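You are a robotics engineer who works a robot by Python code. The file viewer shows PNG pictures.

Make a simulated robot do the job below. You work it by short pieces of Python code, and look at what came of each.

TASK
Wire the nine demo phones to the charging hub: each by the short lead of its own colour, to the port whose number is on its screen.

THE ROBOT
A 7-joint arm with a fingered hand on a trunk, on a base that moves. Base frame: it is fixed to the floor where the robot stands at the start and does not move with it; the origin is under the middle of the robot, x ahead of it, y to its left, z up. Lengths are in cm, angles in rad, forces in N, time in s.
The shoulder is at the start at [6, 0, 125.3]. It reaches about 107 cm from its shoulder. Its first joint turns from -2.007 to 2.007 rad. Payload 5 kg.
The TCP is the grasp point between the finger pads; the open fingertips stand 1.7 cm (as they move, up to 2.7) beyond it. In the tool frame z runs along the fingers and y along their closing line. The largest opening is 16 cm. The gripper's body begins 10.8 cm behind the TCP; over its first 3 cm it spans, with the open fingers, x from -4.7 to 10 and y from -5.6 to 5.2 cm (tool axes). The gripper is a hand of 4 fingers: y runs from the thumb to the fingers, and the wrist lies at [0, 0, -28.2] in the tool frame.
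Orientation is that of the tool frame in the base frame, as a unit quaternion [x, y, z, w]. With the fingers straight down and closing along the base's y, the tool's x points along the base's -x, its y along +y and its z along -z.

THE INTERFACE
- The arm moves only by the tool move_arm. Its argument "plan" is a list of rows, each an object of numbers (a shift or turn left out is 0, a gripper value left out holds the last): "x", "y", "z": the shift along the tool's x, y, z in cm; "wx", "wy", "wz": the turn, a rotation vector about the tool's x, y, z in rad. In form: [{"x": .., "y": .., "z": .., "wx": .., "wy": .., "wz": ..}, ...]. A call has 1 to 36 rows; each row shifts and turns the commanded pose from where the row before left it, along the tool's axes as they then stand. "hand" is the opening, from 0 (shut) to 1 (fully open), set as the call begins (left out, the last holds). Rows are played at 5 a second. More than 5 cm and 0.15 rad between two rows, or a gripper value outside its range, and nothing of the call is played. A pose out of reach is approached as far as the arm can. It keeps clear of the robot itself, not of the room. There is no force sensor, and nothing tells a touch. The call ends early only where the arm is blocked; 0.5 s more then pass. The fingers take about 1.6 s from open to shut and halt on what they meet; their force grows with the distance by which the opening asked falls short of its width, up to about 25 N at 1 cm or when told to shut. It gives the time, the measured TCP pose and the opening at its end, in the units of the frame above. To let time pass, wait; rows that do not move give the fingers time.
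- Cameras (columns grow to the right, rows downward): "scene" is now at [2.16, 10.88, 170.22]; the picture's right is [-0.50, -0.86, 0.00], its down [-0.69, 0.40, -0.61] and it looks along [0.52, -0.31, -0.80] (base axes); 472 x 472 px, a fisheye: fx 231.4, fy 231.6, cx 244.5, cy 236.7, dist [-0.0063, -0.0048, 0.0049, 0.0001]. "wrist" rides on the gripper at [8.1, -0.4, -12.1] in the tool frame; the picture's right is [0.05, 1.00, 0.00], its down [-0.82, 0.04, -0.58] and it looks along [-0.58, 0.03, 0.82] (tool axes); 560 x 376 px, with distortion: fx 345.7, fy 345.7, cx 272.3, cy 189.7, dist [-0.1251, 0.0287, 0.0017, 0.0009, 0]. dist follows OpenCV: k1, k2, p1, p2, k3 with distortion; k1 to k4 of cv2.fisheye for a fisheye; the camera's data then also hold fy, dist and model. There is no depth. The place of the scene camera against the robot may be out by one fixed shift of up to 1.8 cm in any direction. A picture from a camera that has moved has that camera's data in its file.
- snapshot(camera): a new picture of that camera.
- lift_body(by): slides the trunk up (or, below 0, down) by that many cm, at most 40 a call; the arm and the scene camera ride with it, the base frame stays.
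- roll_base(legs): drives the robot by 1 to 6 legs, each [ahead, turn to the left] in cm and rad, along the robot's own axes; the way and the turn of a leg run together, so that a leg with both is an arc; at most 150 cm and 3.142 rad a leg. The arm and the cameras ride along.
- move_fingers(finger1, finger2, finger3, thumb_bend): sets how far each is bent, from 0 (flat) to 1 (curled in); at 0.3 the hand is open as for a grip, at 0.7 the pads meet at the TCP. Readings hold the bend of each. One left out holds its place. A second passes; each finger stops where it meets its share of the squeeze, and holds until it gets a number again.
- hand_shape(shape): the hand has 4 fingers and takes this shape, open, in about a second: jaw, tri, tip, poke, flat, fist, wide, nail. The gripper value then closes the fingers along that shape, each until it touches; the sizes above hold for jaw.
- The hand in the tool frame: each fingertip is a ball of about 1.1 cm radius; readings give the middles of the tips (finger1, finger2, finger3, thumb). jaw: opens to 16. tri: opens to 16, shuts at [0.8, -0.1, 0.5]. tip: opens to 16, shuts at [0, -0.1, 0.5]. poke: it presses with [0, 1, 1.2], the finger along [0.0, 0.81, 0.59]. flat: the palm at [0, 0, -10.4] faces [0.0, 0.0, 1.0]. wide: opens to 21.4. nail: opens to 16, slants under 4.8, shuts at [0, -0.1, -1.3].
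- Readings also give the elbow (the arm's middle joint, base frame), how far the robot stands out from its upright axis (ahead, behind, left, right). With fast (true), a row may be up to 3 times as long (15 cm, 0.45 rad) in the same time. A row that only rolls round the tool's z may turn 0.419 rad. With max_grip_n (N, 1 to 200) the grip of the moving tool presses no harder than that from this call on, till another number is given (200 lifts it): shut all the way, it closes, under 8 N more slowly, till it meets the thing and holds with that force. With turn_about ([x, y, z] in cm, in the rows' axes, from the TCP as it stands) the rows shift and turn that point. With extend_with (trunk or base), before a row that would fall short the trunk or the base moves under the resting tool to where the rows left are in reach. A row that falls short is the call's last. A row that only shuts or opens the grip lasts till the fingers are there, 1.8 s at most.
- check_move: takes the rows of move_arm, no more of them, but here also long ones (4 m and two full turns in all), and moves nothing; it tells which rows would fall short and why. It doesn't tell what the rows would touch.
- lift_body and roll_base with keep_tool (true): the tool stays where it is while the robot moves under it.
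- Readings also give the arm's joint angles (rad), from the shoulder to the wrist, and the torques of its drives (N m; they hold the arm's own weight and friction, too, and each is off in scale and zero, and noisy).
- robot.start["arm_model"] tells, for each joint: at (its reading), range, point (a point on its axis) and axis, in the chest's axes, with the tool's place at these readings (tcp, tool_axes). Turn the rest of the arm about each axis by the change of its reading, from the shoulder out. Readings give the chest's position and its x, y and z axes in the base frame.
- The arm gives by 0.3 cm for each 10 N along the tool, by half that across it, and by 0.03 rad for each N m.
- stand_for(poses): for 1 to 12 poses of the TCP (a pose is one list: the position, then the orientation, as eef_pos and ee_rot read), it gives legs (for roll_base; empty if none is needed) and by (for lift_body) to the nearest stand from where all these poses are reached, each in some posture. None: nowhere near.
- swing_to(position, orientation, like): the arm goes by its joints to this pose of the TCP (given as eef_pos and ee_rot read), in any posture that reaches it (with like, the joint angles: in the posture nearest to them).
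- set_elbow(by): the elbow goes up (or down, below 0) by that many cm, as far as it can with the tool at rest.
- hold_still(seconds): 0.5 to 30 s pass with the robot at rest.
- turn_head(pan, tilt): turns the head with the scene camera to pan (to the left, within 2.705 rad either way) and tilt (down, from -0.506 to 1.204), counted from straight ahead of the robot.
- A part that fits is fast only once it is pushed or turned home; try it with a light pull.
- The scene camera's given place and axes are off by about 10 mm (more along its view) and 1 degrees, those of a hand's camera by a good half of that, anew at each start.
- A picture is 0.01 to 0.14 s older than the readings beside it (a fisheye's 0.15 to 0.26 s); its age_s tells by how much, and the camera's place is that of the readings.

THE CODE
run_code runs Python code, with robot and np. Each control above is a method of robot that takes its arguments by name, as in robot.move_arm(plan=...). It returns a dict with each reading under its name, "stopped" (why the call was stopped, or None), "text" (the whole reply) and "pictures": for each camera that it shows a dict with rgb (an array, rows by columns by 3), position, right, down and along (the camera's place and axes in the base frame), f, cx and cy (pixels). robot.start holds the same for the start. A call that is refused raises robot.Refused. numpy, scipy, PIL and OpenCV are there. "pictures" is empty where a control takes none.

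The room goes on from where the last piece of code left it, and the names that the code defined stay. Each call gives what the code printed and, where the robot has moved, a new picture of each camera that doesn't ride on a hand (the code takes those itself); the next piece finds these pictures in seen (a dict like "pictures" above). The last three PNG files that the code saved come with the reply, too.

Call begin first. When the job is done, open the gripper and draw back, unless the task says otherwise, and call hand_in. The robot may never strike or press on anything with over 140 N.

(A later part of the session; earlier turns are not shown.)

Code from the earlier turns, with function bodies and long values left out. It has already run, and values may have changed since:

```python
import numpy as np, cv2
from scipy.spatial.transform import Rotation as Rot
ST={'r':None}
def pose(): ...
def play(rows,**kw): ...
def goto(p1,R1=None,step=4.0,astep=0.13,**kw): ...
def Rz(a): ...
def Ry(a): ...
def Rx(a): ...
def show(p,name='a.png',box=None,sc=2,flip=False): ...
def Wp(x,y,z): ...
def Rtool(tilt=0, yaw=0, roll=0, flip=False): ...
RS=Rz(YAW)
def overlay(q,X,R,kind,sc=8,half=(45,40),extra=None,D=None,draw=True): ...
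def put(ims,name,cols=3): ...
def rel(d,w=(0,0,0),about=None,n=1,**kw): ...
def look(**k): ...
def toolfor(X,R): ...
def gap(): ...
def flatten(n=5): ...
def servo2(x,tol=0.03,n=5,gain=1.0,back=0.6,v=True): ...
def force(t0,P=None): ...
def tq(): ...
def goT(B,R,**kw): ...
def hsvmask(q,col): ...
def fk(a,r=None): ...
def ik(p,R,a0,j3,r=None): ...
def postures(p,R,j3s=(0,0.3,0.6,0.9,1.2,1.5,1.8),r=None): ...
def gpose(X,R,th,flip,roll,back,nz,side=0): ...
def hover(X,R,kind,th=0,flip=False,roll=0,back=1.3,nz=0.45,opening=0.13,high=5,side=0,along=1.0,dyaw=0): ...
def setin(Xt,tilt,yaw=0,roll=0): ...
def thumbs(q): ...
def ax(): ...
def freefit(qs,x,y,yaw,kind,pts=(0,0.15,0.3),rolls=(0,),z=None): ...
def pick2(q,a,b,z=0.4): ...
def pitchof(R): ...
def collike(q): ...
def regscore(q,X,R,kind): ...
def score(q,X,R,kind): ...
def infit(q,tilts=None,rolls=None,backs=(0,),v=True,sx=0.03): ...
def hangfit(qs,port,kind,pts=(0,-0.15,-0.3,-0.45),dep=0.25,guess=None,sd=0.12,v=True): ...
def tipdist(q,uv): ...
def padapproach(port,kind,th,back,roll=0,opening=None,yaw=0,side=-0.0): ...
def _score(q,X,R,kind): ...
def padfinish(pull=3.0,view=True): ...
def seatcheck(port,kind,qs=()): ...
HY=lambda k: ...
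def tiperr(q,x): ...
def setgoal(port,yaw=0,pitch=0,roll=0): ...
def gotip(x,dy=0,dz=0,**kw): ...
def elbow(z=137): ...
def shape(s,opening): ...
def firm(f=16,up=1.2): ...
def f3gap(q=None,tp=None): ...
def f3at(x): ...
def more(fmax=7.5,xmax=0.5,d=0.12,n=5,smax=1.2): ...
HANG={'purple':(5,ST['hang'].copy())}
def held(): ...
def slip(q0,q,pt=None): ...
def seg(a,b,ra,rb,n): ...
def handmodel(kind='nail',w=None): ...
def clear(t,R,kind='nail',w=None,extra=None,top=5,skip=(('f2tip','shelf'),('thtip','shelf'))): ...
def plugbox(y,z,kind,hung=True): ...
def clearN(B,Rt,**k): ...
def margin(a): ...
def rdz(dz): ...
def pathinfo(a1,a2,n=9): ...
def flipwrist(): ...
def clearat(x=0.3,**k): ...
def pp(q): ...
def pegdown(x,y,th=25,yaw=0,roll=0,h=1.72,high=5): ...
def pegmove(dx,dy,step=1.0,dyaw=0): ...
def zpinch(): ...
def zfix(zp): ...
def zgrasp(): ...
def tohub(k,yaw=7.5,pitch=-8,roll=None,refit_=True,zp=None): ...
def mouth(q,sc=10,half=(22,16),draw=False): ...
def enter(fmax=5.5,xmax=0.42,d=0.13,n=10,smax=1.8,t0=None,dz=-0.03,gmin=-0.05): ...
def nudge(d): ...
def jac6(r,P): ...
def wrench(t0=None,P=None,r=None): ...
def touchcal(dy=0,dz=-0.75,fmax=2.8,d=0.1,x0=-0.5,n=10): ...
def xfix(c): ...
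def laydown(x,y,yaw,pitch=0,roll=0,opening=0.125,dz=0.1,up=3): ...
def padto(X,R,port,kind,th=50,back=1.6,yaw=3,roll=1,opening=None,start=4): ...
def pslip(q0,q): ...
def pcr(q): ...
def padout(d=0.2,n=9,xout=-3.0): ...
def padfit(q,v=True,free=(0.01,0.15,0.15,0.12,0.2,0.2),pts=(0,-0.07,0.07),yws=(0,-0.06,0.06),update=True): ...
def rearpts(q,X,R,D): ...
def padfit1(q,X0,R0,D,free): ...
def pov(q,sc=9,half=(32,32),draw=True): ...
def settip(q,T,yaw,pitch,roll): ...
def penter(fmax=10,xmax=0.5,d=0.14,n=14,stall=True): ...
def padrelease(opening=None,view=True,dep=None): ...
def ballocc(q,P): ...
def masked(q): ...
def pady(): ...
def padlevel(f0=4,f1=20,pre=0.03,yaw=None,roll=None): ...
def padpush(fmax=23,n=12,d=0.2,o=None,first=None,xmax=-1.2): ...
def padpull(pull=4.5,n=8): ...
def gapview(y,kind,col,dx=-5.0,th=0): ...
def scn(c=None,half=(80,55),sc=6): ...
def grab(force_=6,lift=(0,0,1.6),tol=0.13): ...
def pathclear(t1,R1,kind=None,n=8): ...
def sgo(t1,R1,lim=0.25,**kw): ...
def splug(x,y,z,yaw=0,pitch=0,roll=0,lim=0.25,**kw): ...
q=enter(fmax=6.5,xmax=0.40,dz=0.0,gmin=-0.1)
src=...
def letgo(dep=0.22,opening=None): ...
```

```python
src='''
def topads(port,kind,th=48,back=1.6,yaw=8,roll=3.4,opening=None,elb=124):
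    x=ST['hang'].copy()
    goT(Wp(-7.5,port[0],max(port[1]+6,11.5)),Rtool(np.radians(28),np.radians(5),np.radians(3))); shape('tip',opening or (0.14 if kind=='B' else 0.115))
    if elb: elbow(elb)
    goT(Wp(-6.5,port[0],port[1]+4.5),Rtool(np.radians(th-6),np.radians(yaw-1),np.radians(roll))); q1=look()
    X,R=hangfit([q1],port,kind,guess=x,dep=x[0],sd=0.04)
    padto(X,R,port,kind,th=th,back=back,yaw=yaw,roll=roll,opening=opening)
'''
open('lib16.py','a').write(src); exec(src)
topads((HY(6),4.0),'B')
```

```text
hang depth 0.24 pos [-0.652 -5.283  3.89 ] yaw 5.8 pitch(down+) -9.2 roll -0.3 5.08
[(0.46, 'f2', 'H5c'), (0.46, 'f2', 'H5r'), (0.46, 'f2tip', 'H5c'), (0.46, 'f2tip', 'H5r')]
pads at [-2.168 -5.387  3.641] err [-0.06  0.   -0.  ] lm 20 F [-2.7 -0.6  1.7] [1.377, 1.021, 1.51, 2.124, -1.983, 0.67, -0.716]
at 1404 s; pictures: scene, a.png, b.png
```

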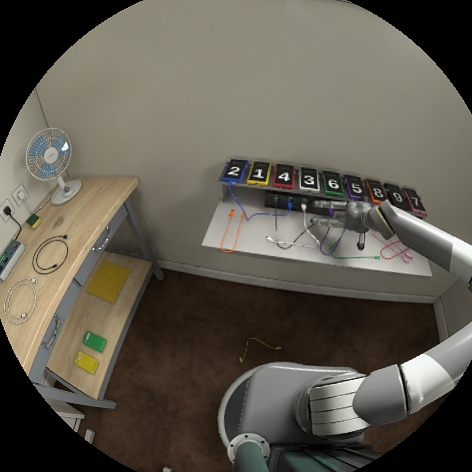

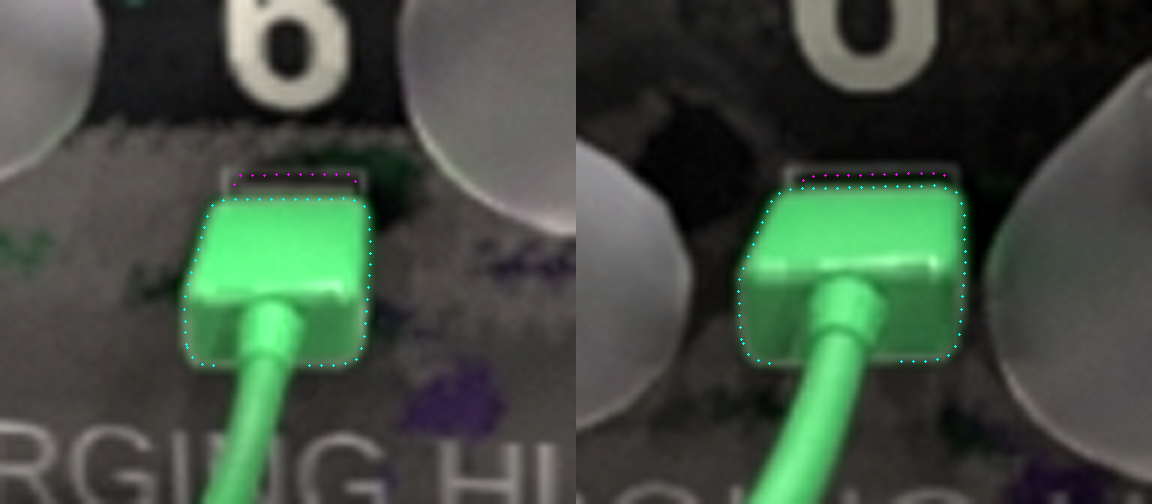

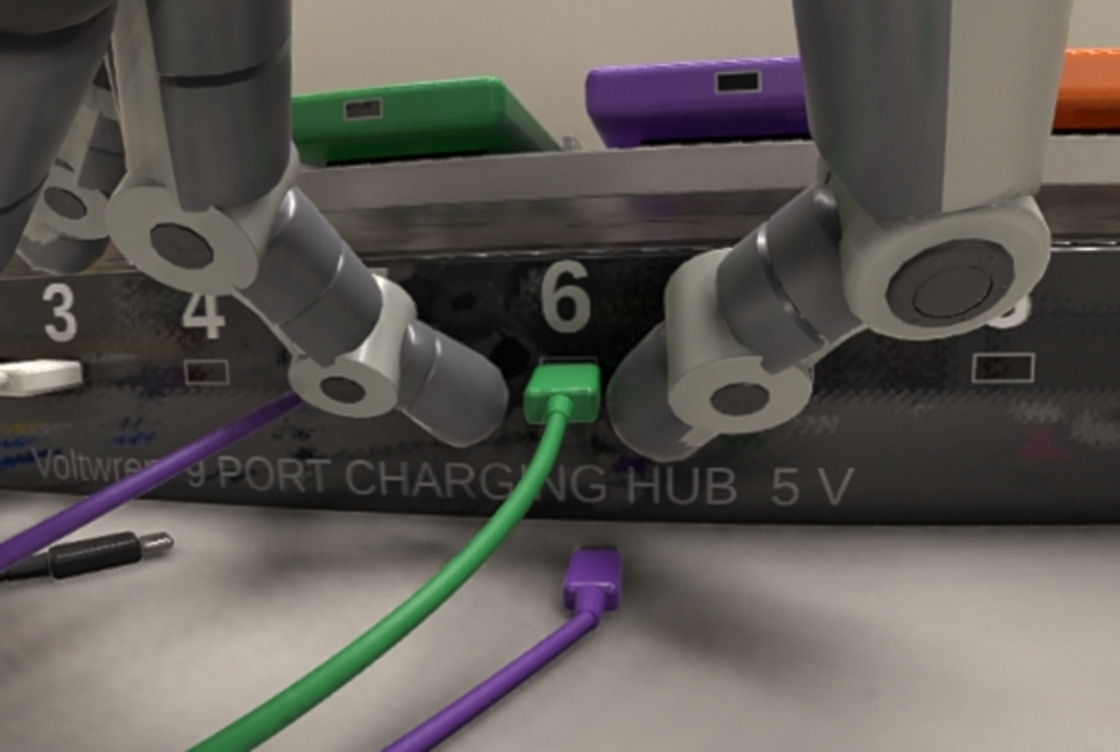

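View /workdir/runs/start0

```text
578M	/workdir/runs/start0
400K	/workdir/runs/start0/a.png
688K	/workdir/runs/start0/b.png
200K	/workdir/runs/start0/c.png
396K	/workdir/runs/start0/cal.pkl
4.0K	/workdir/runs/start0/lib0.py
4.0K	/workdir/runs/start0/lib1.py
4.0K	/workdir/runs/start0/lib10.py
8.0K	/workdir/runs/start0/lib11.py
8.0K	/workdir/runs/start0/lib12.py
8.0K	/workdir/runs/start0/lib13.py
8.0K	/workdir/runs/start0/lib14.py
12K	/workdir/runs/start0/lib15.py
16K	/workdir/runs/start0/lib16.py
4.0K	/workdir/runs/start0/lib2.py
8.0K	/workdir/runs/start0/lib3.py
4.0K	/workdir/runs/start0/lib4.py
4.0K	/workdir/runs/start0/lib5.py
4.0K	/workdir/runs/start0/lib6.py
4.0K	/workdir/runs/start0/lib7.py
4.0K	/workdir/runs/start0/lib8.py
4.0K	/workdir/runs/start0/lib9.py
4.0K	/workdir/runs/start0/now.json
282M	/workdir/runs/start0/pics
4.0K	/workdir/runs/start0/pics/000_scene.json
284K	/workdir/runs/start0/pics/000_scene.png
4.0K	/workdir/runs/start0/pics/000_wrist.json
264K	/workdir/runs/start0/pics/000_wrist.png
4.0K	/workdir/runs/start0/pics/001_scene.json
284K	/workdir/runs/start0/pics/001_scene.png
4.0K	/workdir/runs/start0/pics/002_wrist.json
264K	/workdir/runs/start0/pics/002_wrist.png
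4.0K	/workdir/runs/start0/pics/004_wrist.json
268K	/workdir/runs/start0/pics/004_wrist.png
4.0K	/workdir/runs/start0/pics/006_wrist.json
276K	/workdir/runs/start0/pics/006_wrist.png
4.0K	/workdir/runs/start0/pics/008_wrist.json
276K	/workdir/runs/start0/pics/008_wrist.png
4.0K	/workdir/runs/start0/pics/009_scene.json
280K	/workdir/runs/start0/pics/009_scene.png
4.0K	/workdir/runs/start0/pics/015_wrist.json
268K	/workdir/runs/start0/pics/015_wrist.png
4.0K	/workdir/runs/start0/pics/018_wrist.json
268K	/workdir/runs/start0/pics/018_wrist.png
4.0K	/workdir/runs/start0/pics/019_scene.json
284K	/workdir/runs/start0/pics/019_scene.png
4.0K	/workdir/runs/start0/pics/026_wrist.json
272K	/workdir/runs/start0/pics/026_wrist.png
4.0K	/workdir/runs/start0/pics/027_scene.json
284K	/workdir/runs/start0/pics/027_scene.png
4.0K	/workdir/runs/start0/pics/030_wrist.json
284K	/workdir/runs/start0/pics/030_wrist.png
4.0K	/workdir/runs/start0/pics/032_wrist.json
264K	/workdir/runs/start0/pics/032_wrist.png
4.0K	/workdir/runs/start0/pics/034_wrist.json
256K	/workdir/runs/start0/pics/034_wrist.png
4.0K	/workdir/runs/start0/pics/035_scene.json
280K	/workdir/runs/start0/pics/035_scene.png
4.0K	/workdir/runs/start0/pics/038_wrist.json
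232K	/workdir/runs/start0/pics/038_wrist.png
4.0K	/workdir/runs/start0/pics/040_wrist.json
248K	/workdir/runs/start0/pics/040_wrist.png
4.0K	/workdir/runs/start0/pics/042_wrist.json
264K	/workdir/runs/start0/pics/042_wrist.png
4.0K	/workdir/runs/start0/pics/044_wrist.json
268K	/workdir/runs/start0/pics/044_wrist.png
4.0K	/workdir/runs/start0/pics/046_wrist.json
268K	/workdir/runs/start0/pics/046_wrist.png
4.0K	/workdir/runs/start0/pics/048_wrist.json
256K	/workdir/runs/start0/pics/048_wrist.png
4.0K	/workdir/runs/start0/pics/050_wrist.json
248K	/workdir/runs/start0/pics/050_wrist.png
4.0K	/workdir/runs/start0/pics/052_wrist.json
268K	/workdir/runs/start0/pics/052_wrist.png
4.0K	/workdir/runs/start0/pics/054_wrist.json
304K	/workdir/runs/start0/pics/054_wrist.png
4.0K	/workdir/runs/start0/pics/056_wrist.json
308K	/workdir/runs/start0/pics/056_wrist.png
4.0K	/workdir/runs/start0/pics/058_wrist.json
280K	/workdir/runs/start0/pics/058_wrist.png
4.0K	/workdir/runs/start0/pics/060_wrist.json
292K	/workdir/runs/start0/pics/060_wrist.png
4.0K	/workdir/runs/start0/pics/062_wrist.json
296K	/workdir/runs/start0/pics/062_wrist.png
4.0K	/workdir/runs/start0/pics/064_wrist.json
260K	/workdir/runs/start0/pics/064_wrist.png
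4.0K	/workdir/runs/start0/pics/065_scene.json
280K	/workdir/runs/start0/pics/065_scene.png
4.0K	/workdir/runs/start0/pics/071_scene.json
272K	/workdir/runs/start0/pics/071_scene.png
4.0K	/workdir/runs/start0/pics/072_wrist.json
272K	/workdir/runs/start0/pics/072_wrist.png
4.0K	/workdir/runs/start0/pics/073_scene.json
272K	/workdir/runs/start0/pics/073_scene.png
4.0K	/workdir/runs/start0/pics/077_scene.json
272K	/workdir/runs/start0/pics/077_scene.png
4.0K	/workdir/runs/start0/pics/079_scene.json
276K	/workdir/runs/start0/pics/079_scene.png
4.0K	/workdir/runs/start0/pics/080_scene.json
276K	/workdir/runs/start0/pics/080_scene.png
4.0K	/workdir/runs/start0/pics/085_wrist.json
268K	/workdir/runs/start0/pics/085_wrist.png
4.0K	/workdir/runs/start0/pics/087_wrist.json
276K	/workdir/runs/start0/pics/087_wrist.png
4.0K	/workdir/runs/start0/pics/089_wrist.json
284K	/workdir/runs/start0/pics/089_wrist.png
4.0K	/workdir/runs/start0/pics/091_wrist.json
272K	/workdir/runs/start0/pics/091_wrist.png
4.0K	/workdir/runs/start0/pics/092_scene.json
272K	/workdir/runs/start0/pics/092_scene.png
4.0K	/workdir/runs/start0/pics/098_wrist.json
272K	/workdir/runs/start0/pics/098_wrist.png
4.0K	/workdir/runs/start0/pics/1001_wrist.json
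260K	/workdir/runs/start0/pics/1001_wrist.png
4.0K	/workdir/runs/start0/pics/1002_scene.json
280K	/workdir/runs/start0/pics/1002_scene.png
4.0K	/workdir/runs/start0/pics/1007_wrist.json
256K	/workdir/runs/start0/pics/1007_wrist.png
4.0K	/workdir/runs/start0/pics/1009_wrist.json
272K	/workdir/runs/start0/pics/1009_wrist.png
4.0K	/workdir/runs/start0/pics/100_scene.json
272K	/workdir/runs/start0/pics/100_scene.png
4.0K	/workdir/runs/start0/pics/1011_wrist.json
272K	/workdir/runs/start0/pics/1011_wrist.png
4.0K	/workdir/runs/start0/pics/1013_wrist.json
268K	/workdir/runs/start0/pics/1013_wrist.png
4.0K	/workdir/runs/start0/pics/1015_wrist.json
256K	/workdir/runs/start0/pics/1015_wrist.png
4.0K	/workdir/runs/start0/pics/1018_scene.json
284K	/workdir/runs/start0/pics/1018_scene.png
4.0K	/workdir/runs/start0/pics/1024_wrist.json
272K	/workdir/runs/start0/pics/1024_wrist.png
4.0K	/workdir/runs/start0/pics/1026_wrist.json
272K	/workdir/runs/start0/pics/1026_wrist.png
4.0K	/workdir/runs/start0/pics/1027_scene.json
280K	/workdir/runs/start0/pics/1027_scene.png
4.0K	/workdir/runs/start0/pics/1029_wrist.json
268K	/workdir/runs/start0/pics/1029_wrist.png
4.0K	/workdir/runs/start0/pics/102_wrist.json
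268K	/workdir/runs/start0/pics/102_wrist.png
4.0K	/workdir/runs/start0/pics/1031_wrist.json
256K	/workdir/runs/start0/pics/1031_wrist.png
4.0K	/workdir/runs/start0/pics/1033_wrist.json
252K	/workdir/runs/start0/pics/1033_wrist.png
4.0K	/workdir/runs/start0/pics/1034_scene.json
280K	/workdir/runs/start0/pics/1034_scene.png
4.0K	/workdir/runs/start0/pics/1037_wrist.json
260K	/workdir/runs/start0/pics/1037_wrist.png
4.0K	/workdir/runs/start0/pics/1039_wrist.json
264K	/workdir/runs/start0/pics/1039_wrist.png
4.0K	/workdir/runs/start0/pics/1040_scene.json
280K	/workdir/runs/start0/pics/1040_scene.png
4.0K	/workdir/runs/start0/pics/1044_wrist.json
268K	/workdir/runs/start0/pics/1044_wrist.png
4.0K	/workdir/runs/start0/pics/1046_wrist.json
256K	/workdir/runs/start0/pics/1046_wrist.png
4.0K	/workdir/runs/start0/pics/1048_wrist.json
252K	/workdir/runs/start0/pics/1048_wrist.png
4.0K	/workdir/runs/start0/pics/1050_wrist.json
256K	/workdir/runs/start0/pics/1050_wrist.png
4.0K	/workdir/runs/start0/pics/1051_scene.json
276K	/workdir/runs/start0/pics/1051_scene.png
4.0K	/workdir/runs/start0/pics/1053_wrist.json
252K	/workdir/runs/start0/pics/1053_wrist.png
4.0K	/workdir/runs/start0/pics/1055_wrist.json
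256K	/workdir/runs/start0/pics/1055_wrist.png
4.0K	/workdir/runs/start0/pics/1056_scene.json
276K	/workdir/runs/start0/pics/1056_scene.png
4.0K	/workdir/runs/start0/pics/1059_wrist.json
268K	/workdir/runs/start0/pics/1059_wrist.png
4.0K	/workdir/runs/start0/pics/105_wrist.json
268K	/workdir/runs/start0/pics/105_wrist.png
4.0K	/workdir/runs/start0/pics/1061_wrist.json
260K	/workdir/runs/start0/pics/1061_wrist.png
4.0K	/workdir/runs/start0/pics/1062_scene.json
280K	/workdir/runs/start0/pics/1062_scene.png
4.0K	/workdir/runs/start0/pics/1064_wrist.json
268K	/workdir/runs/start0/pics/1064_wrist.png
< truncated lines 179-2017 >
280K	/workdir/runs/start0/pics/790_scene.png
4.0K	/workdir/runs/start0/pics/792_wrist.json
252K	/workdir/runs/start0/pics/792_wrist.png
4.0K	/workdir/runs/start0/pics/794_wrist.json
256K	/workdir/runs/start0/pics/794_wrist.png
4.0K	/workdir/runs/start0/pics/796_wrist.json
260K	/workdir/runs/start0/pics/796_wrist.png
4.0K	/workdir/runs/start0/pics/798_wrist.json
260K	/workdir/runs/start0/pics/798_wrist.png
4.0K	/workdir/runs/start0/pics/800_wrist.json
252K	/workdir/runs/start0/pics/800_wrist.png
4.0K	/workdir/runs/start0/pics/801_scene.json
280K	/workdir/runs/start0/pics/801_scene.png
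4.0K	/workdir/runs/start0/pics/803_wrist.json
252K	/workdir/runs/start0/pics/803_wrist.png
4.0K	/workdir/runs/start0/pics/805_wrist.json
260K	/workdir/runs/start0/pics/805_wrist.png
4.0K	/workdir/runs/start0/pics/807_wrist.json
256K	/workdir/runs/start0/pics/807_wrist.png
4.0K	/workdir/runs/start0/pics/809_wrist.json
260K	/workdir/runs/start0/pics/809_wrist.png
4.0K	/workdir/runs/start0/pics/811_wrist.json
256K	/workdir/runs/start0/pics/811_wrist.png
4.0K	/workdir/runs/start0/pics/812_scene.json
280K	/workdir/runs/start0/pics/812_scene.png
4.0K	/workdir/runs/start0/pics/816_wrist.json
256K	/workdir/runs/start0/pics/816_wrist.png
4.0K	/workdir/runs/start0/pics/819_wrist.json
252K	/workdir/runs/start0/pics/819_wrist.png
4.0K	/workdir/runs/start0/pics/820_scene.json
280K	/workdir/runs/start0/pics/820_scene.png
4.0K	/workdir/runs/start0/pics/843_scene.json
280K	/workdir/runs/start0/pics/843_scene.png
4.0K	/workdir/runs/start0/pics/846_wrist.json
260K	/workdir/runs/start0/pics/846_wrist.png
4.0K	/workdir/runs/start0/pics/848_wrist.json
260K	/workdir/runs/start0/pics/848_wrist.png
4.0K	/workdir/runs/start0/pics/850_wrist.json
260K	/workdir/runs/start0/pics/850_wrist.png
4.0K	/workdir/runs/start0/pics/851_scene.json
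280K	/workdir/runs/start0/pics/851_scene.png
4.0K	/workdir/runs/start0/pics/853_wrist.json
260K	/workdir/runs/start0/pics/853_wrist.png
4.0K	/workdir/runs/start0/pics/855_wrist.json
260K	/workdir/runs/start0/pics/855_wrist.png
4.0K	/workdir/runs/start0/pics/857_wrist.json
260K	/workdir/runs/start0/pics/857_wrist.png
4.0K	/workdir/runs/start0/pics/859_wrist.json
260K	/workdir/runs/start0/pics/859_wrist.png
4.0K	/workdir/runs/start0/pics/861_wrist.json
264K	/workdir/runs/start0/pics/861_wrist.png
4.0K	/workdir/runs/start0/pics/862_scene.json
280K	/workdir/runs/start0/pics/862_scene.png
4.0K	/workdir/runs/start0/pics/864_wrist.json
264K	/workdir/runs/start0/pics/864_wrist.png
4.0K	/workdir/runs/start0/pics/866_wrist.json
260K	/workdir/runs/start0/pics/866_wrist.png
4.0K	/workdir/runs/start0/pics/871_wrist.json
256K	/workdir/runs/start0/pics/871_wrist.png
4.0K	/workdir/runs/start0/pics/874_wrist.json
260K	/workdir/runs/start0/pics/874_wrist.png
4.0K	/workdir/runs/start0/pics/875_scene.json
280K	/workdir/runs/start0/pics/875_scene.png
4.0K	/workdir/runs/start0/pics/876_wrist.json
256K	/workdir/runs/start0/pics/876_wrist.png
4.0K	/workdir/runs/start0/pics/878_wrist.json
256K	/workdir/runs/start0/pics/878_wrist.png
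4.0K	/workdir/runs/start0/pics/880_wrist.json
260K	/workdir/runs/start0/pics/880_wrist.png
4.0K	/workdir/runs/start0/pics/886_wrist.json
252K	/workdir/runs/start0/pics/886_wrist.png
4.0K	/workdir/runs/start0/pics/887_scene.json
280K	/workdir/runs/start0/pics/887_scene.png
4.0K	/workdir/runs/start0/pics/889_wrist.json
260K	/workdir/runs/start0/pics/889_wrist.png
4.0K	/workdir/runs/start0/pics/891_wrist.json
256K	/workdir/runs/start0/pics/891_wrist.png
4.0K	/workdir/runs/start0/pics/897_wrist.json
252K	/workdir/runs/start0/pics/897_wrist.png
4.0K	/workdir/runs/start0/pics/898_scene.json
280K	/workdir/runs/start0/pics/898_scene.png
4.0K	/workdir/runs/start0/pics/905_wrist.json
264K	/workdir/runs/start0/pics/905_wrist.png
4.0K	/workdir/runs/start0/pics/907_wrist.json
256K	/workdir/runs/start0/pics/907_wrist.png
4.0K	/workdir/runs/start0/pics/908_scene.json
280K	/workdir/runs/start0/pics/908_scene.png
4.0K	/workdir/runs/start0/pics/911_wrist.json
256K	/workdir/runs/start0/pics/911_wrist.png
4.0K	/workdir/runs/start0/pics/912_wrist.json
256K	/workdir/runs/start0/pics/912_wrist.png
4.0K	/workdir/runs/start0/pics/914_wrist.json
248K	/workdir/runs/start0/pics/914_wrist.png
4.0K	/workdir/runs/start0/pics/916_wrist.json
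256K	/workdir/runs/start0/pics/916_wrist.png
4.0K	/workdir/runs/start0/pics/918_wrist.json
248K	/workdir/runs/start0/pics/918_wrist.png
4.0K	/workdir/runs/start0/pics/920_wrist.json
248K	/workdir/runs/start0/pics/920_wrist.png
4.0K	/workdir/runs/start0/pics/921_scene.json
280K	/workdir/runs/start0/pics/921_scene.png
4.0K	/workdir/runs/start0/pics/923_wrist.json
256K	/workdir/runs/start0/pics/923_wrist.png
4.0K	/workdir/runs/start0/pics/925_wrist.json
248K	/workdir/runs/start0/pics/925_wrist.png
4.0K	/workdir/runs/start0/pics/927_wrist.json
252K	/workdir/runs/start0/pics/927_wrist.png
4.0K	/workdir/runs/start0/pics/929_wrist.json
252K	/workdir/runs/start0/pics/929_wrist.png
4.0K	/workdir/runs/start0/pics/931_wrist.json
252K	/workdir/runs/start0/pics/931_wrist.png
4.0K	/workdir/runs/start0/pics/933_wrist.json
252K	/workdir/runs/start0/pics/933_wrist.png
4.0K	/workdir/runs/start0/pics/934_scene.json
280K	/workdir/runs/start0/pics/934_scene.png
4.0K	/workdir/runs/start0/pics/936_wrist.json
252K	/workdir/runs/start0/pics/936_wrist.png
4.0K	/workdir/runs/start0/pics/938_wrist.json
244K	/workdir/runs/start0/pics/938_wrist.png
4.0K	/workdir/runs/start0/pics/939_scene.json
280K	/workdir/runs/start0/pics/939_scene.png
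4.0K	/workdir/runs/start0/pics/941_wrist.json
252K	/workdir/runs/start0/pics/941_wrist.png
4.0K	/workdir/runs/start0/pics/943_wrist.json
260K	/workdir/runs/start0/pics/943_wrist.png
4.0K	/workdir/runs/start0/pics/947_wrist.json
256K	/workdir/runs/start0/pics/947_wrist.png
4.0K	/workdir/runs/start0/pics/948_scene.json
280K	/workdir/runs/start0/pics/948_scene.png
4.0K	/workdir/runs/start0/pics/951_wrist.json
260K	/workdir/runs/start0/pics/951_wrist.png
4.0K	/workdir/runs/start0/pics/953_wrist.json
252K	/workdir/runs/start0/pics/953_wrist.png
4.0K	/workdir/runs/start0/pics/955_wrist.json
256K	/workdir/runs/start0/pics/955_wrist.png
4.0K	/workdir/runs/start0/pics/956_scene.json
280K	/workdir/runs/start0/pics/956_scene.png
4.0K	/workdir/runs/start0/pics/958_wrist.json
260K	/workdir/runs/start0/pics/958_wrist.png
4.0K	/workdir/runs/start0/pics/960_wrist.json
256K	/workdir/runs/start0/pics/960_wrist.png
4.0K	/workdir/runs/start0/pics/962_wrist.json
252K	/workdir/runs/start0/pics/962_wrist.png
4.0K	/workdir/runs/start0/pics/963_scene.json
280K	/workdir/runs/start0/pics/963_scene.png
4.0K	/workdir/runs/start0/pics/969_wrist.json
256K	/workdir/runs/start0/pics/969_wrist.png
4.0K	/workdir/runs/start0/pics/971_wrist.json
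256K	/workdir/runs/start0/pics/971_wrist.png
4.0K	/workdir/runs/start0/pics/973_wrist.json
256K	/workdir/runs/start0/pics/973_wrist.png
4.0K	/workdir/runs/start0/pics/975_wrist.json
256K	/workdir/runs/start0/pics/975_wrist.png
4.0K	/workdir/runs/start0/pics/977_wrist.json
256K	/workdir/runs/start0/pics/977_wrist.png
4.0K	/workdir/runs/start0/pics/979_wrist.json
256K	/workdir/runs/start0/pics/979_wrist.png
4.0K	/workdir/runs/start0/pics/980_scene.json
280K	/workdir/runs/start0/pics/980_scene.png
4.0K	/workdir/runs/start0/pics/982_wrist.json
252K	/workdir/runs/start0/pics/982_wrist.png
4.0K	/workdir/runs/start0/pics/984_wrist.json
252K	/workdir/runs/start0/pics/984_wrist.png
4.0K	/workdir/runs/start0/pics/986_wrist.json
256K	/workdir/runs/start0/pics/986_wrist.png
4.0K	/workdir/runs/start0/pics/988_wrist.json
256K	/workdir/runs/start0/pics/988_wrist.png
4.0K	/workdir/runs/start0/pics/989_scene.json
280K	/workdir/runs/start0/pics/989_scene.png
4.0K	/workdir/runs/start0/pics/991_wrist.json
260K	/workdir/runs/start0/pics/991_wrist.png
4.0K	/workdir/runs/start0/pics/993_wrist.json
256K	/workdir/runs/start0/pics/993_wrist.png
4.0K	/workdir/runs/start0/pics/995_wrist.json
256K	/workdir/runs/start0/pics/995_wrist.png
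4.0K	/workdir/runs/start0/pics/998_wrist.json
256K	/workdir/runs/start0/pics/998_wrist.png
0	/workdir/runs/start0/printed.txt
```

View /workdir/runs/start0/lib12.py

```text
     1	
     2	def ptrack(q,update=True,free=(0.005,0.03,0.08,0.015,0.15,0.015),v=True):
     3	    G=ST['G']; X,R=plugnow(q); k=G['kind']; l=DIM[k]['l']; best=None
     4	    for pt in (0,-0.04,0.04):
     5	        R2=R@Ry(pt); c=X-R[:,0]*DIM[k]['L']*0.75; X2=c+R2@R.T@(X-c)
     6	        Xn,Rn,D,e=fitplug([q],X2,R2,k,free,occ=ballocc,rngs=(3,2,1.5),fitgrow=True); s=score(q,Xn,Rn,k)
     7	        if best is None or s>best[2]: best=(Xn,Rn,s)
     8	    Xt,Rr=intool(q,*best[:2]); d=G['Rr'].T@(Xt+Rr[:,0]*l-G['Xt']-G['Rr'][:,0]*l)
     9	    if v: print('  ptrack',hdesc(Xt,Rr),'tip shift',d,round(best[2],2))
    10	    if update: G['Xt'],G['Rr']=Xt,Rr
    11	    return d
    12	
    13	def relrows(steps,about=None):
    14	    """steps: list of (d,w) in shelf axes -> rows"""
    15	    p,R=pose(); rows=[]; a=None if about is None else R.T@(about-p)
    16	    for d,w in steps:
    17	        Rw=Rot.from_rotvec(RS@np.array(w,float)).as_matrix(); c=p if a is None else p+R@a
    18	        p1=c+Rw@(p-c)+RS@np.array(d,float); R1=Rw@R
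    19	        rows+=rows_to(p,R,p1,R1); p,R=p1,R1
    20	    return rows
    21	def tipworld():
    22	    G=ST['G']; p0,R0=pose(); return p0+R0@(G['Xt']+G['Rr'][:,0]*DIM[G['kind']]['l'])
    23	def servo2(x,tol=0.03,n=5,gain=1.0,back=0.6,v=True):
    24	    for i in range(n+1):
    25	        q=look(); d,w=tiperr(q,x)
    26	        if v: print('  servo',i,'lm',q['nlm'],'tip',Sp(tipnow(q)[0]),'rot',np.degrees(w).round(1))
    27	        if (i>0 and abs(d[1:]).max()<tol and abs(d[0])<0.15 and abs(w).max()<0.014) or i==n: break
    28	        z=(0,0,0)
    29	        play(relrows([(d*gain-[back,0,0],w*(abs(w).max()>0.008)),(z,z),((back/2,0,0),z),((back/2,0,0),z)],about=tipworld()))
    30	    return q
    31	
    32	def curl3w(ways=(0.3,0.5,0.6,0.66,0.76,0.86,1.0),v=False):
    33	    ft0=np.array(ST['r']['fingertips'])
    34	    for b in ways:
    35	        for i in range(4):
    36	            kw=dict(finger3=b)
    37	            if ST['r']['bend'][0]>0.04: kw['finger1']=0.0
    38	            r=upd(robot.move_fingers(**kw)); ft=np.array(r['fingertips'])
    39	            if abs(ft-ft0)[[1,3]].max()>0.35: print('pinch moved!',r['fingertips']); return False
    40	            if abs(r['bend'][2]-b)<0.025: break
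    41	        if v: print(b,r['bend'],r['fingertips'][2]); ptrack(look(),False)
    42	    print('curled',r['bend'],r['fingertips'],gap()); return True
    43	
    44	AM=robot.start['arm_model']
    45	
    46	def jac(r,P):
    47	    C=np.array(r['chest axes']).T; c=np.array(r['chest position']); Rr=np.eye(3); t=np.zeros(3); J=[]
    48	    for a0,p,ax,a in zip(AM['at'],AM['point'],AM['axis'],r['joint angles']):
    49	        p=Rr@np.array(p)+t; ax=Rr@np.array(ax); J.append(np.cross(C@ax,P-(c+C@p))/100)
    50	        Q=Rot.from_rotvec(ax*(a-a0)).as_matrix(); Rr=Q@Rr; t=Q@(t-p)+p
    51	    return np.array(J)
    52	TW=1/np.array([0.4,0.45,0.4,0.4,0.12,0.12,0.05])
    53	def force(t0,P=None):
    54	    """force of the tool on the world, shelf axes, from the torques' change since t0"""
    55	    r=ST['r']; P=pose()[0]+pose()[1]@BC if P is None else P
    56	    J=jac(r,P)@RS; dt=np.array(r['joint torques'])-t0
    57	    return np.linalg.lstsq(J*TW[:,None],dt*TW,rcond=None)[0]
    58	def tq(): return np.array(ST['r']['joint torques'])
    59	
    60	def hangfit(qs,port,kind,pts=(0,-0.1,-0.2,-0.3,-0.4),deps=(0.2,),guess=None):
    61	    best=None; l=DIM[kind]['l']
    62	    starts=[guess] if guess is not None else [(Wp(d,*port)-(RS@Ry(pt))[:,0]*l,RS@Ry(pt)) for pt in pts for d in deps]
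    63	    for X0,R0 in starts:
    64	        Xn,Rn,D,e=fitplug(qs,X0,R0,kind,[0.3,0.2,0.2,0.1,0.3,0.2],occ=ballocc,rngs=(4,3,2,1.5),grow=0); s=np.mean([score(q,Xn,Rn,kind) for q in qs])
    65	        if best is None or s>best[2]: best=(Xn,Rn,s)
    66	    X,R,s=best; print('hang',desc(X,R),'tip',Sp(X+R[:,0]*l),round(s,2)); return X,R
    67	
    68	BT=np.array([0,0.0,0.5])
    69	def ballT(q):
    70	    t,R=toolof(q); return t+R@BT,R
    71	def goT(B,R,**kw): return goto(B-R@BT,R,**kw)
    72	def toT(q,B,Rt,n=1,**kw):
    73	    b,Rc=ballT(q); w=RS.T@Rot.from_matrix(Rt@Rc.T).as_rotvec()
    74	    return rel((B-b)@RS,w,about=pose()[0]+pose()[1]@BT,n=n,**kw)
    75	
    76	def hsvmask(q,col):
    77	    h=cv2.cvtColor(q['rgb'],cv2.COLOR_RGB2HSV).astype(int); H,S,V=h[...,0],h[...,1],h[...,2]
    78	    return {'blue':(abs(H-111)<8)&(S>120),'orange':(abs(H-12)<7)&(S>130),'yellow':(abs(H-26)<7)&(S>120),'green':(abs(H-68)<14)&(S>90),'purple':(abs(H-135)<9)&(S>110),
    79	            'red':((H<5)|(H>173))&(S>140),'pink':(H>155)&(H<176)&(S>50)&(S<150)&(V>110),'white':(S<28)&(V>215),'black':V<60}[col]
    80	def carve(qs,col,xr,yr,zr=(0.1,5),res=0.08):
    81	    """points that lie on the colour in all views"""
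    82	    g=np.stack(np.meshgrid(np.arange(*xr,res),np.arange(*yr,res),np.arange(*zr,res),indexing='ij'),-1).reshape(-1,3)
    83	    for q in qs:
    84	        m=hsvmask(q,col); uv=fproj(q,O+g@RS.T).round().astype(int); ok=(uv[:,0]>=0)&(uv[:,0]<560)&(uv[:,1]>=0)&(uv[:,1]<376)
    85	        g=g[ok]; uv=uv[ok]; g=g[m[uv[:,1],uv[:,0]]]
    86	    return g
    87	
    88	RNG=np.array(AM['range'])
    89	def fk(a,r=None):
    90	    r=r or ST['r']; C=np.array(r['chest axes']).T; c=np.array(r['chest position']); Rr=np.eye(3); t=np.zeros(3); P=[]
    91	    for a0,p,ax,ai in zip(AM['at'],AM['point'],AM['axis'],a):
    92	        p=Rr@np.array(p)+t; ax=Rr@np.array(ax); P.append(c+C@p)
    93	        Q=Rot.from_rotvec(ax/np.linalg.norm(ax)*(ai-a0)).as_matrix(); Rr=Q@Rr; t=Q@(t-p)+p
    94	    return c+C@(Rr@np.array(AM['tcp'])+t),C@Rr@np.array(AM['tool_axes']).T,np.array(P)
    95	def ik(p,R,a0,j3,r=None):
    96	    def f(a):
    97	        t,Q,_=fk(a,r); return np.r_[(t-p)/20,Rot.from_matrix(R.T@Q).as_rotvec(),a[2]-j3]
    98	    s=least_squares(f,a0); return s.x,np.abs(s.fun).max()
    99	def postures(p,R,j3s=(0,0.3,0.6,0.9,1.2,1.5,1.8),r=None):
   100	    a0=np.array(ST['r']['joint angles'])
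   101	    for j in j3s:
   102	        a,e=ik(p,R,a0,j,r); print(j,a.round(2),'ok' if e<1e-3 and (a>RNG[:,0]+0.03).all() and (a<RNG[:,1]-0.03).all() else 'NO',round(e,3),'elbow',fk(a,r)[2][3].round(0))
   103	
   104	def gpose(X,R,th,flip,roll,back,nz,side=0):
   105	    dy=np.radians(ST['G'].get('dyaw',0))
   106	    Rt=Rtool(np.radians(th),wrap(yawof(R)+dy+(np.pi if flip else 0)),np.radians(roll))
   107	    B=X+level(R)@np.array([-back,side,0]); B[2]=O[2]+nz
   108	    return B,Rt
   109	def hover(X,R,kind,th=0,flip=False,roll=0,back=1.3,nz=0.45,opening=0.13,high=5,side=0,along=1.0,dyaw=0):
   110	    G=ST['G']=dict(kind=kind,th=th,flip=flip,roll=roll,back=back,nz=nz,side=side,dyaw=dyaw)
   111	    B,Rt=gpose(X,R,th,flip,roll,back,nz,side)
   112	    goball(B+[0,0,high],Rt,hand=opening,max_grip_n=200)
   113	    q1=look(); X,R,D,e=refit(q1,X,R,kind,along=along); print('far ',desc(X,R),round(e,2))
   114	    o1=overlay(q1,X,R,kind,5,(55,45))
   115	    B,Rt=gpose(X,R,th,flip,roll,back,nz,side)
   116	    toN(q1,B+[0,0,0.9],Rt,n=3); q2=look(); X,R,D,e=refit(q2,X,R,kind,False,along=0.08 if th>15 else 0.3); print('near',desc(X,R),round(e,2))
   117	    G['X'],G['R']=X,R; rep('hover',q2)
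   118	    put([o1,overlay(q2,X,R,kind,5,(55,45))],'a.png'); show(q2,'b.png',flip=True)
   119	    return X,R
   120	
   121	def slip(q0,q,pt=None):
   122	    """shift (px, unflipped) of the held plug's rear end between two pictures"""
   123	    G=ST['G']; D=DIM[G['kind']]; X,R=plugnow(q0); c=fproj(q0,X+R@np.array([-D['L']-0.1,0,-0.1]))[0].round().astype(int)
   124	    w=int(D['W']*12.5*0.95); h=7 if G['kind']=='S' else 9; m=7
   125	    f=lambda k:cv2.resize(k.astype(np.float32),None,fx=4,fy=4,interpolation=cv2.INTER_CUBIC)
   126	    a=f(q0['rgb'][c[1]-h:c[1]+h,c[0]-w:c[0]+w]); b=f(q['rgb'][c[1]-h-m:c[1]+h+m,c[0]-w-m:c[0]+w+m])
   127	    s=subpix(cv2.matchTemplate(b,a,cv2.TM_CCOEFF_NORMED))
   128	    return np.array([9,9,0.]) if s is None else np.array([s[0]/4,s[1]/4,s[2]])
   129	
   130	def freefit(qs,x,y,yaw,kind,pts=(0,0.15,0.3),rolls=(0,),z=None):
   131	    best=None; D=DIM[kind]
   132	    for pt in pts:
   133	      for rl in rolls:
   134	        for dx,dy in ((0,0),(0.25,0),(-0.25,0),(0,0.25),(0,-0.25)):
   135	            R0=RS@Rz(np.radians(yaw))@Ry(pt)@Rx(rl); X0=Wp(x+dx,y+dy,z if z is not None else max(D['H']/2,D['h']/2+D['l']*np.sin(pt)))
   136	            Xn,Rn,_,e=fitplug(qs,X0,R0,kind,[1,1,0.3,0.3,0.4,.5],occ=ballocc,rngs=(6,4,3,2,1.5),grow=-0.3); s=np.mean([score(q,Xn,Rn,kind) for q in qs])
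   137	            if best is None or s>best[2]: best=(Xn,Rn,s)
   138	    X,R,s=best; print('free',desc(X,R),round(s,2)); return X,R
   139	def pick2(q,a,b,z=0.4):
   140	    """a: rear end of the body, b: its front end, in the flipped 2x picture"""
   141	    A=Sp(onplane(q,px(*a),O[2]+z)[0]); B=Sp(onplane(q,px(*b),O[2]+z)[0]); return B[0],B[1],np.degrees(np.arctan2(B[1]-A[1],B[0]-A[0]))
   142	
```

View /workdir/runs/start0/lib13.py

```text
     1	
     2	COL=globals().get('COL',{'name':'blue'})
     3	def collike(q):
     4	    n=COL['name']
     5	    if ('cl',n) in q: return q[('cl',n)]
     6	    im=q['rgb'].astype(np.float32); h=cv2.cvtColor(im/255,cv2.COLOR_RGB2HSV); H,S,V=h[...,0],h[...,1],h[...,2]
     7	    if n=='black': L=np.clip((0.42-V)/0.15,0,1)
     8	    elif n=='white': L=np.clip((V-0.5)/0.4,0,1)
     9	    else:
    10	        h0,s0={'blue':(222,.45),'orange':(24,.55),'yellow':(52,.5),'green':(136,.35),'purple':(272,.4),'red':(356,.5),'pink':(335,.22)}[n]
    11	        L=np.clip(1.5-abs((H-h0+180)%360-180)/18,0,1)*np.clip((S-s0*0.6)/(s0*0.6),0,1)
    12	    q[('cl',n)]=L; return L
    13	def regscore(q,X,R,kind):
    14	    D=DIM[kind]; A=contour(q,X,R,dict(D,l=0.001,w=0.2,h=0.1,rm=0.01),1.0); A=A[A[:,0]==0]; uv=fproj(q,X+cpts(A,D)@R.T); n=A[:,4:6]; L=collike(q)
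    15	    tot=0; cnt=0
    16	    for s,sg in((-1.2,1),(-2.5,1),(1.2,-1),(2.5,-1),(4,-1)):
    17	        p=uv+s*n; ok=(balldist(q,p)>0.8) if masked(q) else np.ones(len(p),bool)
    18	        v=map_coordinates(L,[p[:,1],p[:,0]],order=1,mode='nearest')
    19	        tot+=((v if sg>0 else 1-v)*ok).sum(); cnt+=ok.sum()
    20	    return tot/(cnt+1e-9)
    21	def _score(q,X,R,kind):
    22	    D=DIM[kind];A=contour(q,X,R,D);P=X+cpts(A,D)@R.T;uv=fproj(q,P);n=A[:,4:6];im=q['rgb'].astype(float)
    23	    f=lambda p:np.stack([map_coordinates(im[...,c],[p[:,1],p[:,0]],order=1,mode='nearest') for c in range(3)],-1)
    24	    g=f(uv+0.8*n)-f(uv-0.8*n);lum=g.mean(-1,keepdims=True)
    25	    G=np.sqrt(3*lum[:,0]**2*0.6+4*((g-lum)**2).sum(-1));w=(balldist(q,uv)>1.2)*1. if masked(q) else np.ones(len(uv))
    26	    return float((np.sqrt(G)*w).sum()/(w.sum()+15))
    27	def score(q,X,R,kind):
    28	    s=_score(q,X,R,kind)
    29	    if COL['name'] in('black','white'): return s
    30	    return s*regscore(q,X,R,kind)**3
    31	def infit(q,tilts=None,rolls=None,backs=(0,),v=True,sx=0.03):
    32	    """multi-start fit of the held plug, turning it about the pinch"""
    33	    G=ST['G']; best=None; k=G['kind']; c=BC if ST['r']['fingertips'][1][2]<-0.5 else BT
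    34	    for dt in (tilts or (0,-5,5)):
    35	        for dr in (rolls or (0,-6,6)):
    36	            for db in backs:
    37	                R2=G['Rr']@Ry(np.radians(dt))@Rx(np.radians(dr)); X2=c+R2@G['Rr'].T@(G['Xt']-c)+R2[:,0]*db
    38	                r=handfit(q,X2,R2,k,wide=False,sx=sx)
    39	                if best is None or r[4]>best[4]: best=r
    40	    best=handfit(q,best[0],best[1],k,wide=False,sx=0.02)
    41	    G['Xt'],G['Rr']=best[0],best[1]
    42	    if v: print('  infit',hdesc(best[0],best[1]),round(best[4],2),'reg',round(regscore(q,best[2],best[3],k),2))
    43	
    44	def hangfit(qs,port,kind,pts=(0,-0.15,-0.3,-0.45),dep=0.25,guess=None,sd=0.12,v=True):
    45	    """plug hanging in a port: depth, yaw, pitch, roll about a point in the mouth"""
    46	    D=DIM[kind]; l=D['l']
    47	    def un(x):
    48	        R=RS@Rz(x[1])@Ry(x[2])@Rx(x[3]); return Wp(0.1,port[0]+x[4],port[1]+x[5])+R[:,0]*(x[0]-0.1-l),R
    49	    best=None
    50	    for x0 in ([guess] if guess is not None else [np.array([dep,0,pt,0,0,0.]) for pt in pts]):
    51	        x=x0.copy()
    52	        for rng in (5,3,2,1.5):
    53	            X,R=un(x); ob=[]
    54	            for q in qs:
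    55	                A=contour(q,X,R,D,1.0); A=A[A[:,0]==0]; M=cpts(A,D); uv=fproj(q,X+M@R.T); n=A[:,4:6]
    56	                off,w=edgefind2(q,uv,n,rng,0.3 if COL['name'] not in('black','white') else 1.0,False); w=w*(tipdist(q,uv)>2)
    57	                ob.append((q,M,uv+off[:,None]*n,n,w))
    58	            c=max(0.5,rng/3.5)
    59	            def f(x):
    60	                X,R=un(x)
    61	                return np.concatenate([rob((((fproj(q,X+M@R.T)-t)*n).sum(1)-0.2)/c)*w*c/0.5 for q,M,t,n,w in ob]+[np.array([(x[0]-dep)/sd,x[1]/0.15,x[2]/0.6,x[3]/0.08,x[4]/0.04,x[5]/0.025])*3])
    62	            x=least_squares(f,x,x_scale=0.05).x
    63	        X,R=un(x); s=np.mean([score(q,X,R,kind) for q in qs])
    64	        if best is None or s>best[2]: best=(X,R,s,x)
    65	    X,R,s,x=best; ST['hang']=x
    66	    if v: print('hang depth %.2f'%x[0],desc(X,R),round(s,2))
    67	    return X,R
    68	def tipdist(q,uv):
    69	    c=toolcam(q); ft=q['r']['fingertips']; d=[]
    70	    for t,rad in((ft[1],1.04),(ft[3],1.21)):
    71	        t=np.array([0,t[1]+0.06,t[2]]); d.append(np.linalg.norm(uv-fproj(c,t)[0],axis=-1)-345.7*rad/np.linalg.norm(t-MP))
    72	    return np.min(d,0)
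    73	def padapproach(port,kind,th,back,roll=0,opening=None,yaw=0,side=-0.0):
    74	    """from the nails open round the hanging plug to the pads open round it"""
    75	    ST['G']=dict(kind=kind,port=port,back=back); x=ST['hang']
    76	    Rt=Rtool(np.radians(th),np.radians(yaw),np.radians(roll))
    77	    if ST['r']['shape']!='tip':
    78	        goT(Wp(-7,port[0],max(port[1]+5,11)),Rtool(np.radians(min(th,30)),0,0)); upd(robot.hand_shape(shape='tip'))
    79	    opening=opening or (0.16 if kind=='B' else 0.13); play([{}],hand=opening,max_grip_n=200)
    80	    l=DIM[kind]['l']; R=RS@Rz(x[1])@Ry(x[2]); B=Wp(0.1,*port)+R[:,0]*(x[0]-0.1-l-back)
    81	    goT(B-Rt[:,2]*4,Rt); q1=look(); X,R=hangfit([q1],port,kind,guess=x,dep=x[0],sd=0.04); B=X-R[:,0]*back
    82	    toT(q1,B-Rt[:,2]*1.0,Rt,n=3); q2=look(); X,R=hangfit([q2],port,kind,guess=ST['hang'],dep=x[0],sd=0.04); B=X-R[:,0]*back+ey*side
    83	    toT(q2,B,Rt,n=2); q=look(); d=(B-ballT(q)[0])@RS
    84	    if abs(d).max()>0.13: toT(q,B,Rt); q=look(); d=(B-ballT(q)[0])@RS
    85	    print('pads at',Sp(ballT(q)[0]),'err',d.round(2),'lm',q['nlm'],ST['r']['joint angles'])
    86	    put([overlay(k,X,R,kind,6,(48,42)) for k in (q1,q)],'a.png'); show(q,'b.png',flip=True); ST['G']['B']=B
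    87	    return X,R
    88	
    89	def padlevel(f0=4,f1=20,pre=0.03):
    90	    G=ST['G']; port=G['port']; ST['t0']=t0=tq(); z=(0,0,0)
    91	    play([{}],hand=0.0,max_grip_n=f0); w0=ST['r']['gripper_width']; q=look(); b=Sp(ballT(q)[0]); o=[cr(q,6,(281,183),(34,40))]
    92	    piv=np.array([0.1,port[0]-0.03,port[1]]); v=b-piv; L=np.linalg.norm(v)-pre; steps=[]; p=b
    93	    n=max(1,int(np.ceil(np.linalg.norm(v[1:])/0.35)))
    94	    for i in range(1,n+1):
    95	        yz=v[1:]*(1-i/n); p1=piv+np.array([-np.sqrt(L*L-yz@yz),*yz]); steps.append((p1-p,z)); p=p1
    96	    play(relrows(steps)); q=look(); d=p-Sp(ballT(q)[0])
    97	    if abs(d[1:]).max()>0.1: rel((0,d[1]*0.6,d[2]*0.6))
    98	    setforce(f1); w1=ST['r']['gripper_width']; flatten(3); q=look(); o.append(cr(q,6,(281,183),(34,40)))
    99	    print('shut',b,w0,'level',Sp(ballT(q)[0]),w1,'F',force(t0).round(1)); return o
   100	def padpush(fmax=23,n=12,d=0.2,o=None):
   101	    t0=ST['t0']; o=o if o is not None else []; log=[]
   102	    for i in range(n):
   103	        rel((d,0,0)); q=look(); F=force(t0); b=Sp(ballT(q)[0]); log.append((b[0],F[0])); print(' push lm',q['nlm'],b,'F',F.round(1)); o.append(cr(q,6,(281,183),(34,40)))
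   104	        if F[0]>fmax or b[0]>-1.22: break
   105	    ST['log']=log; return o
   106	
   107	def padpush(fmax=23,n=12,d=0.2,o=None,first=None):
   108	    t0=ST['t0']; o=o if o is not None else []; log=[]; port=ST['G']['port']; q=ST['q']
   109	    for i in range(n):
   110	        b=Sp(ballT(q)[0]); e=np.array([port[0]-0.03-b[1],port[1]-0.02-b[2]]); e=np.clip(e*np.array([1.0,0.7]),-0.2,0.2)*(abs(e)>0.04)
   111	        rel((d if (first is None or i) else first,e[0],e[1])); q=look(); F=force(t0); b=Sp(ballT(q)[0]); log.append((b[0],F[0])); print(' push lm',q['nlm'],b,'F',F.round(1)); o.append(cr(q,6,(281,183),(34,40)))
   112	        if F[0]>fmax or b[0]>-1.2: break
   113	    ST['log']=log; return o
   114	
   115	def padfinish(pull=3.0,view=True):
   116	    t0=ST['t0']; G=ST['G']; port=G['port']; kind=G['kind']; F=force(t0); xs=[]
   117	    for i in range(7):
   118	        d=-min(0.7,max(0.15,(F[0]+pull)/21*0.75)); b=Sp(ballT(ST['q'])[0])
   119	        rel((d,np.clip(-F[1]/35,-0.12,0.12)-0.12*d*(port[0]>25),np.clip(-F[2]/45,-0.1,0.1))); q=look(); F=force(t0); xs.append(Sp(ballT(q)[0])[0]); print(' back',round(d,2),Sp(ballT(q)[0]),'F',F.round(1))
   120	        if F[0]<-pull: break
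   121	    rel((0.15,0,0)); play([{}],hand=0.17 if kind=='B' else 0.14,max_grip_n=200); q1=look()
   122	    rel(-3.5*(pose()[1][:,2]@RS),n=2)
   123	    if view: return seatcheck(port,kind,[q1])
   124	def seatcheck(port,kind,qs=()):
   125	    goT(Wp(-3.6 if kind=='B' else -2.0,port[0],port[1]+(5 if kind=='B' else 3.5)),Rtool(np.radians(18 if kind=='B' else 0),0,0)); q2=look(); l=DIM[kind]['l']
   126	    X,R=hangfit(list(qs)+[q2],port,kind,pts=(0,),dep=l-0.1,sd=0.4)
   127	    put([overlay(q2,X,R,kind,7,(36,45),draw=dr) for dr in (1,0)],'a.png'); show(q2,'b.png',flip=True)
   128	
```

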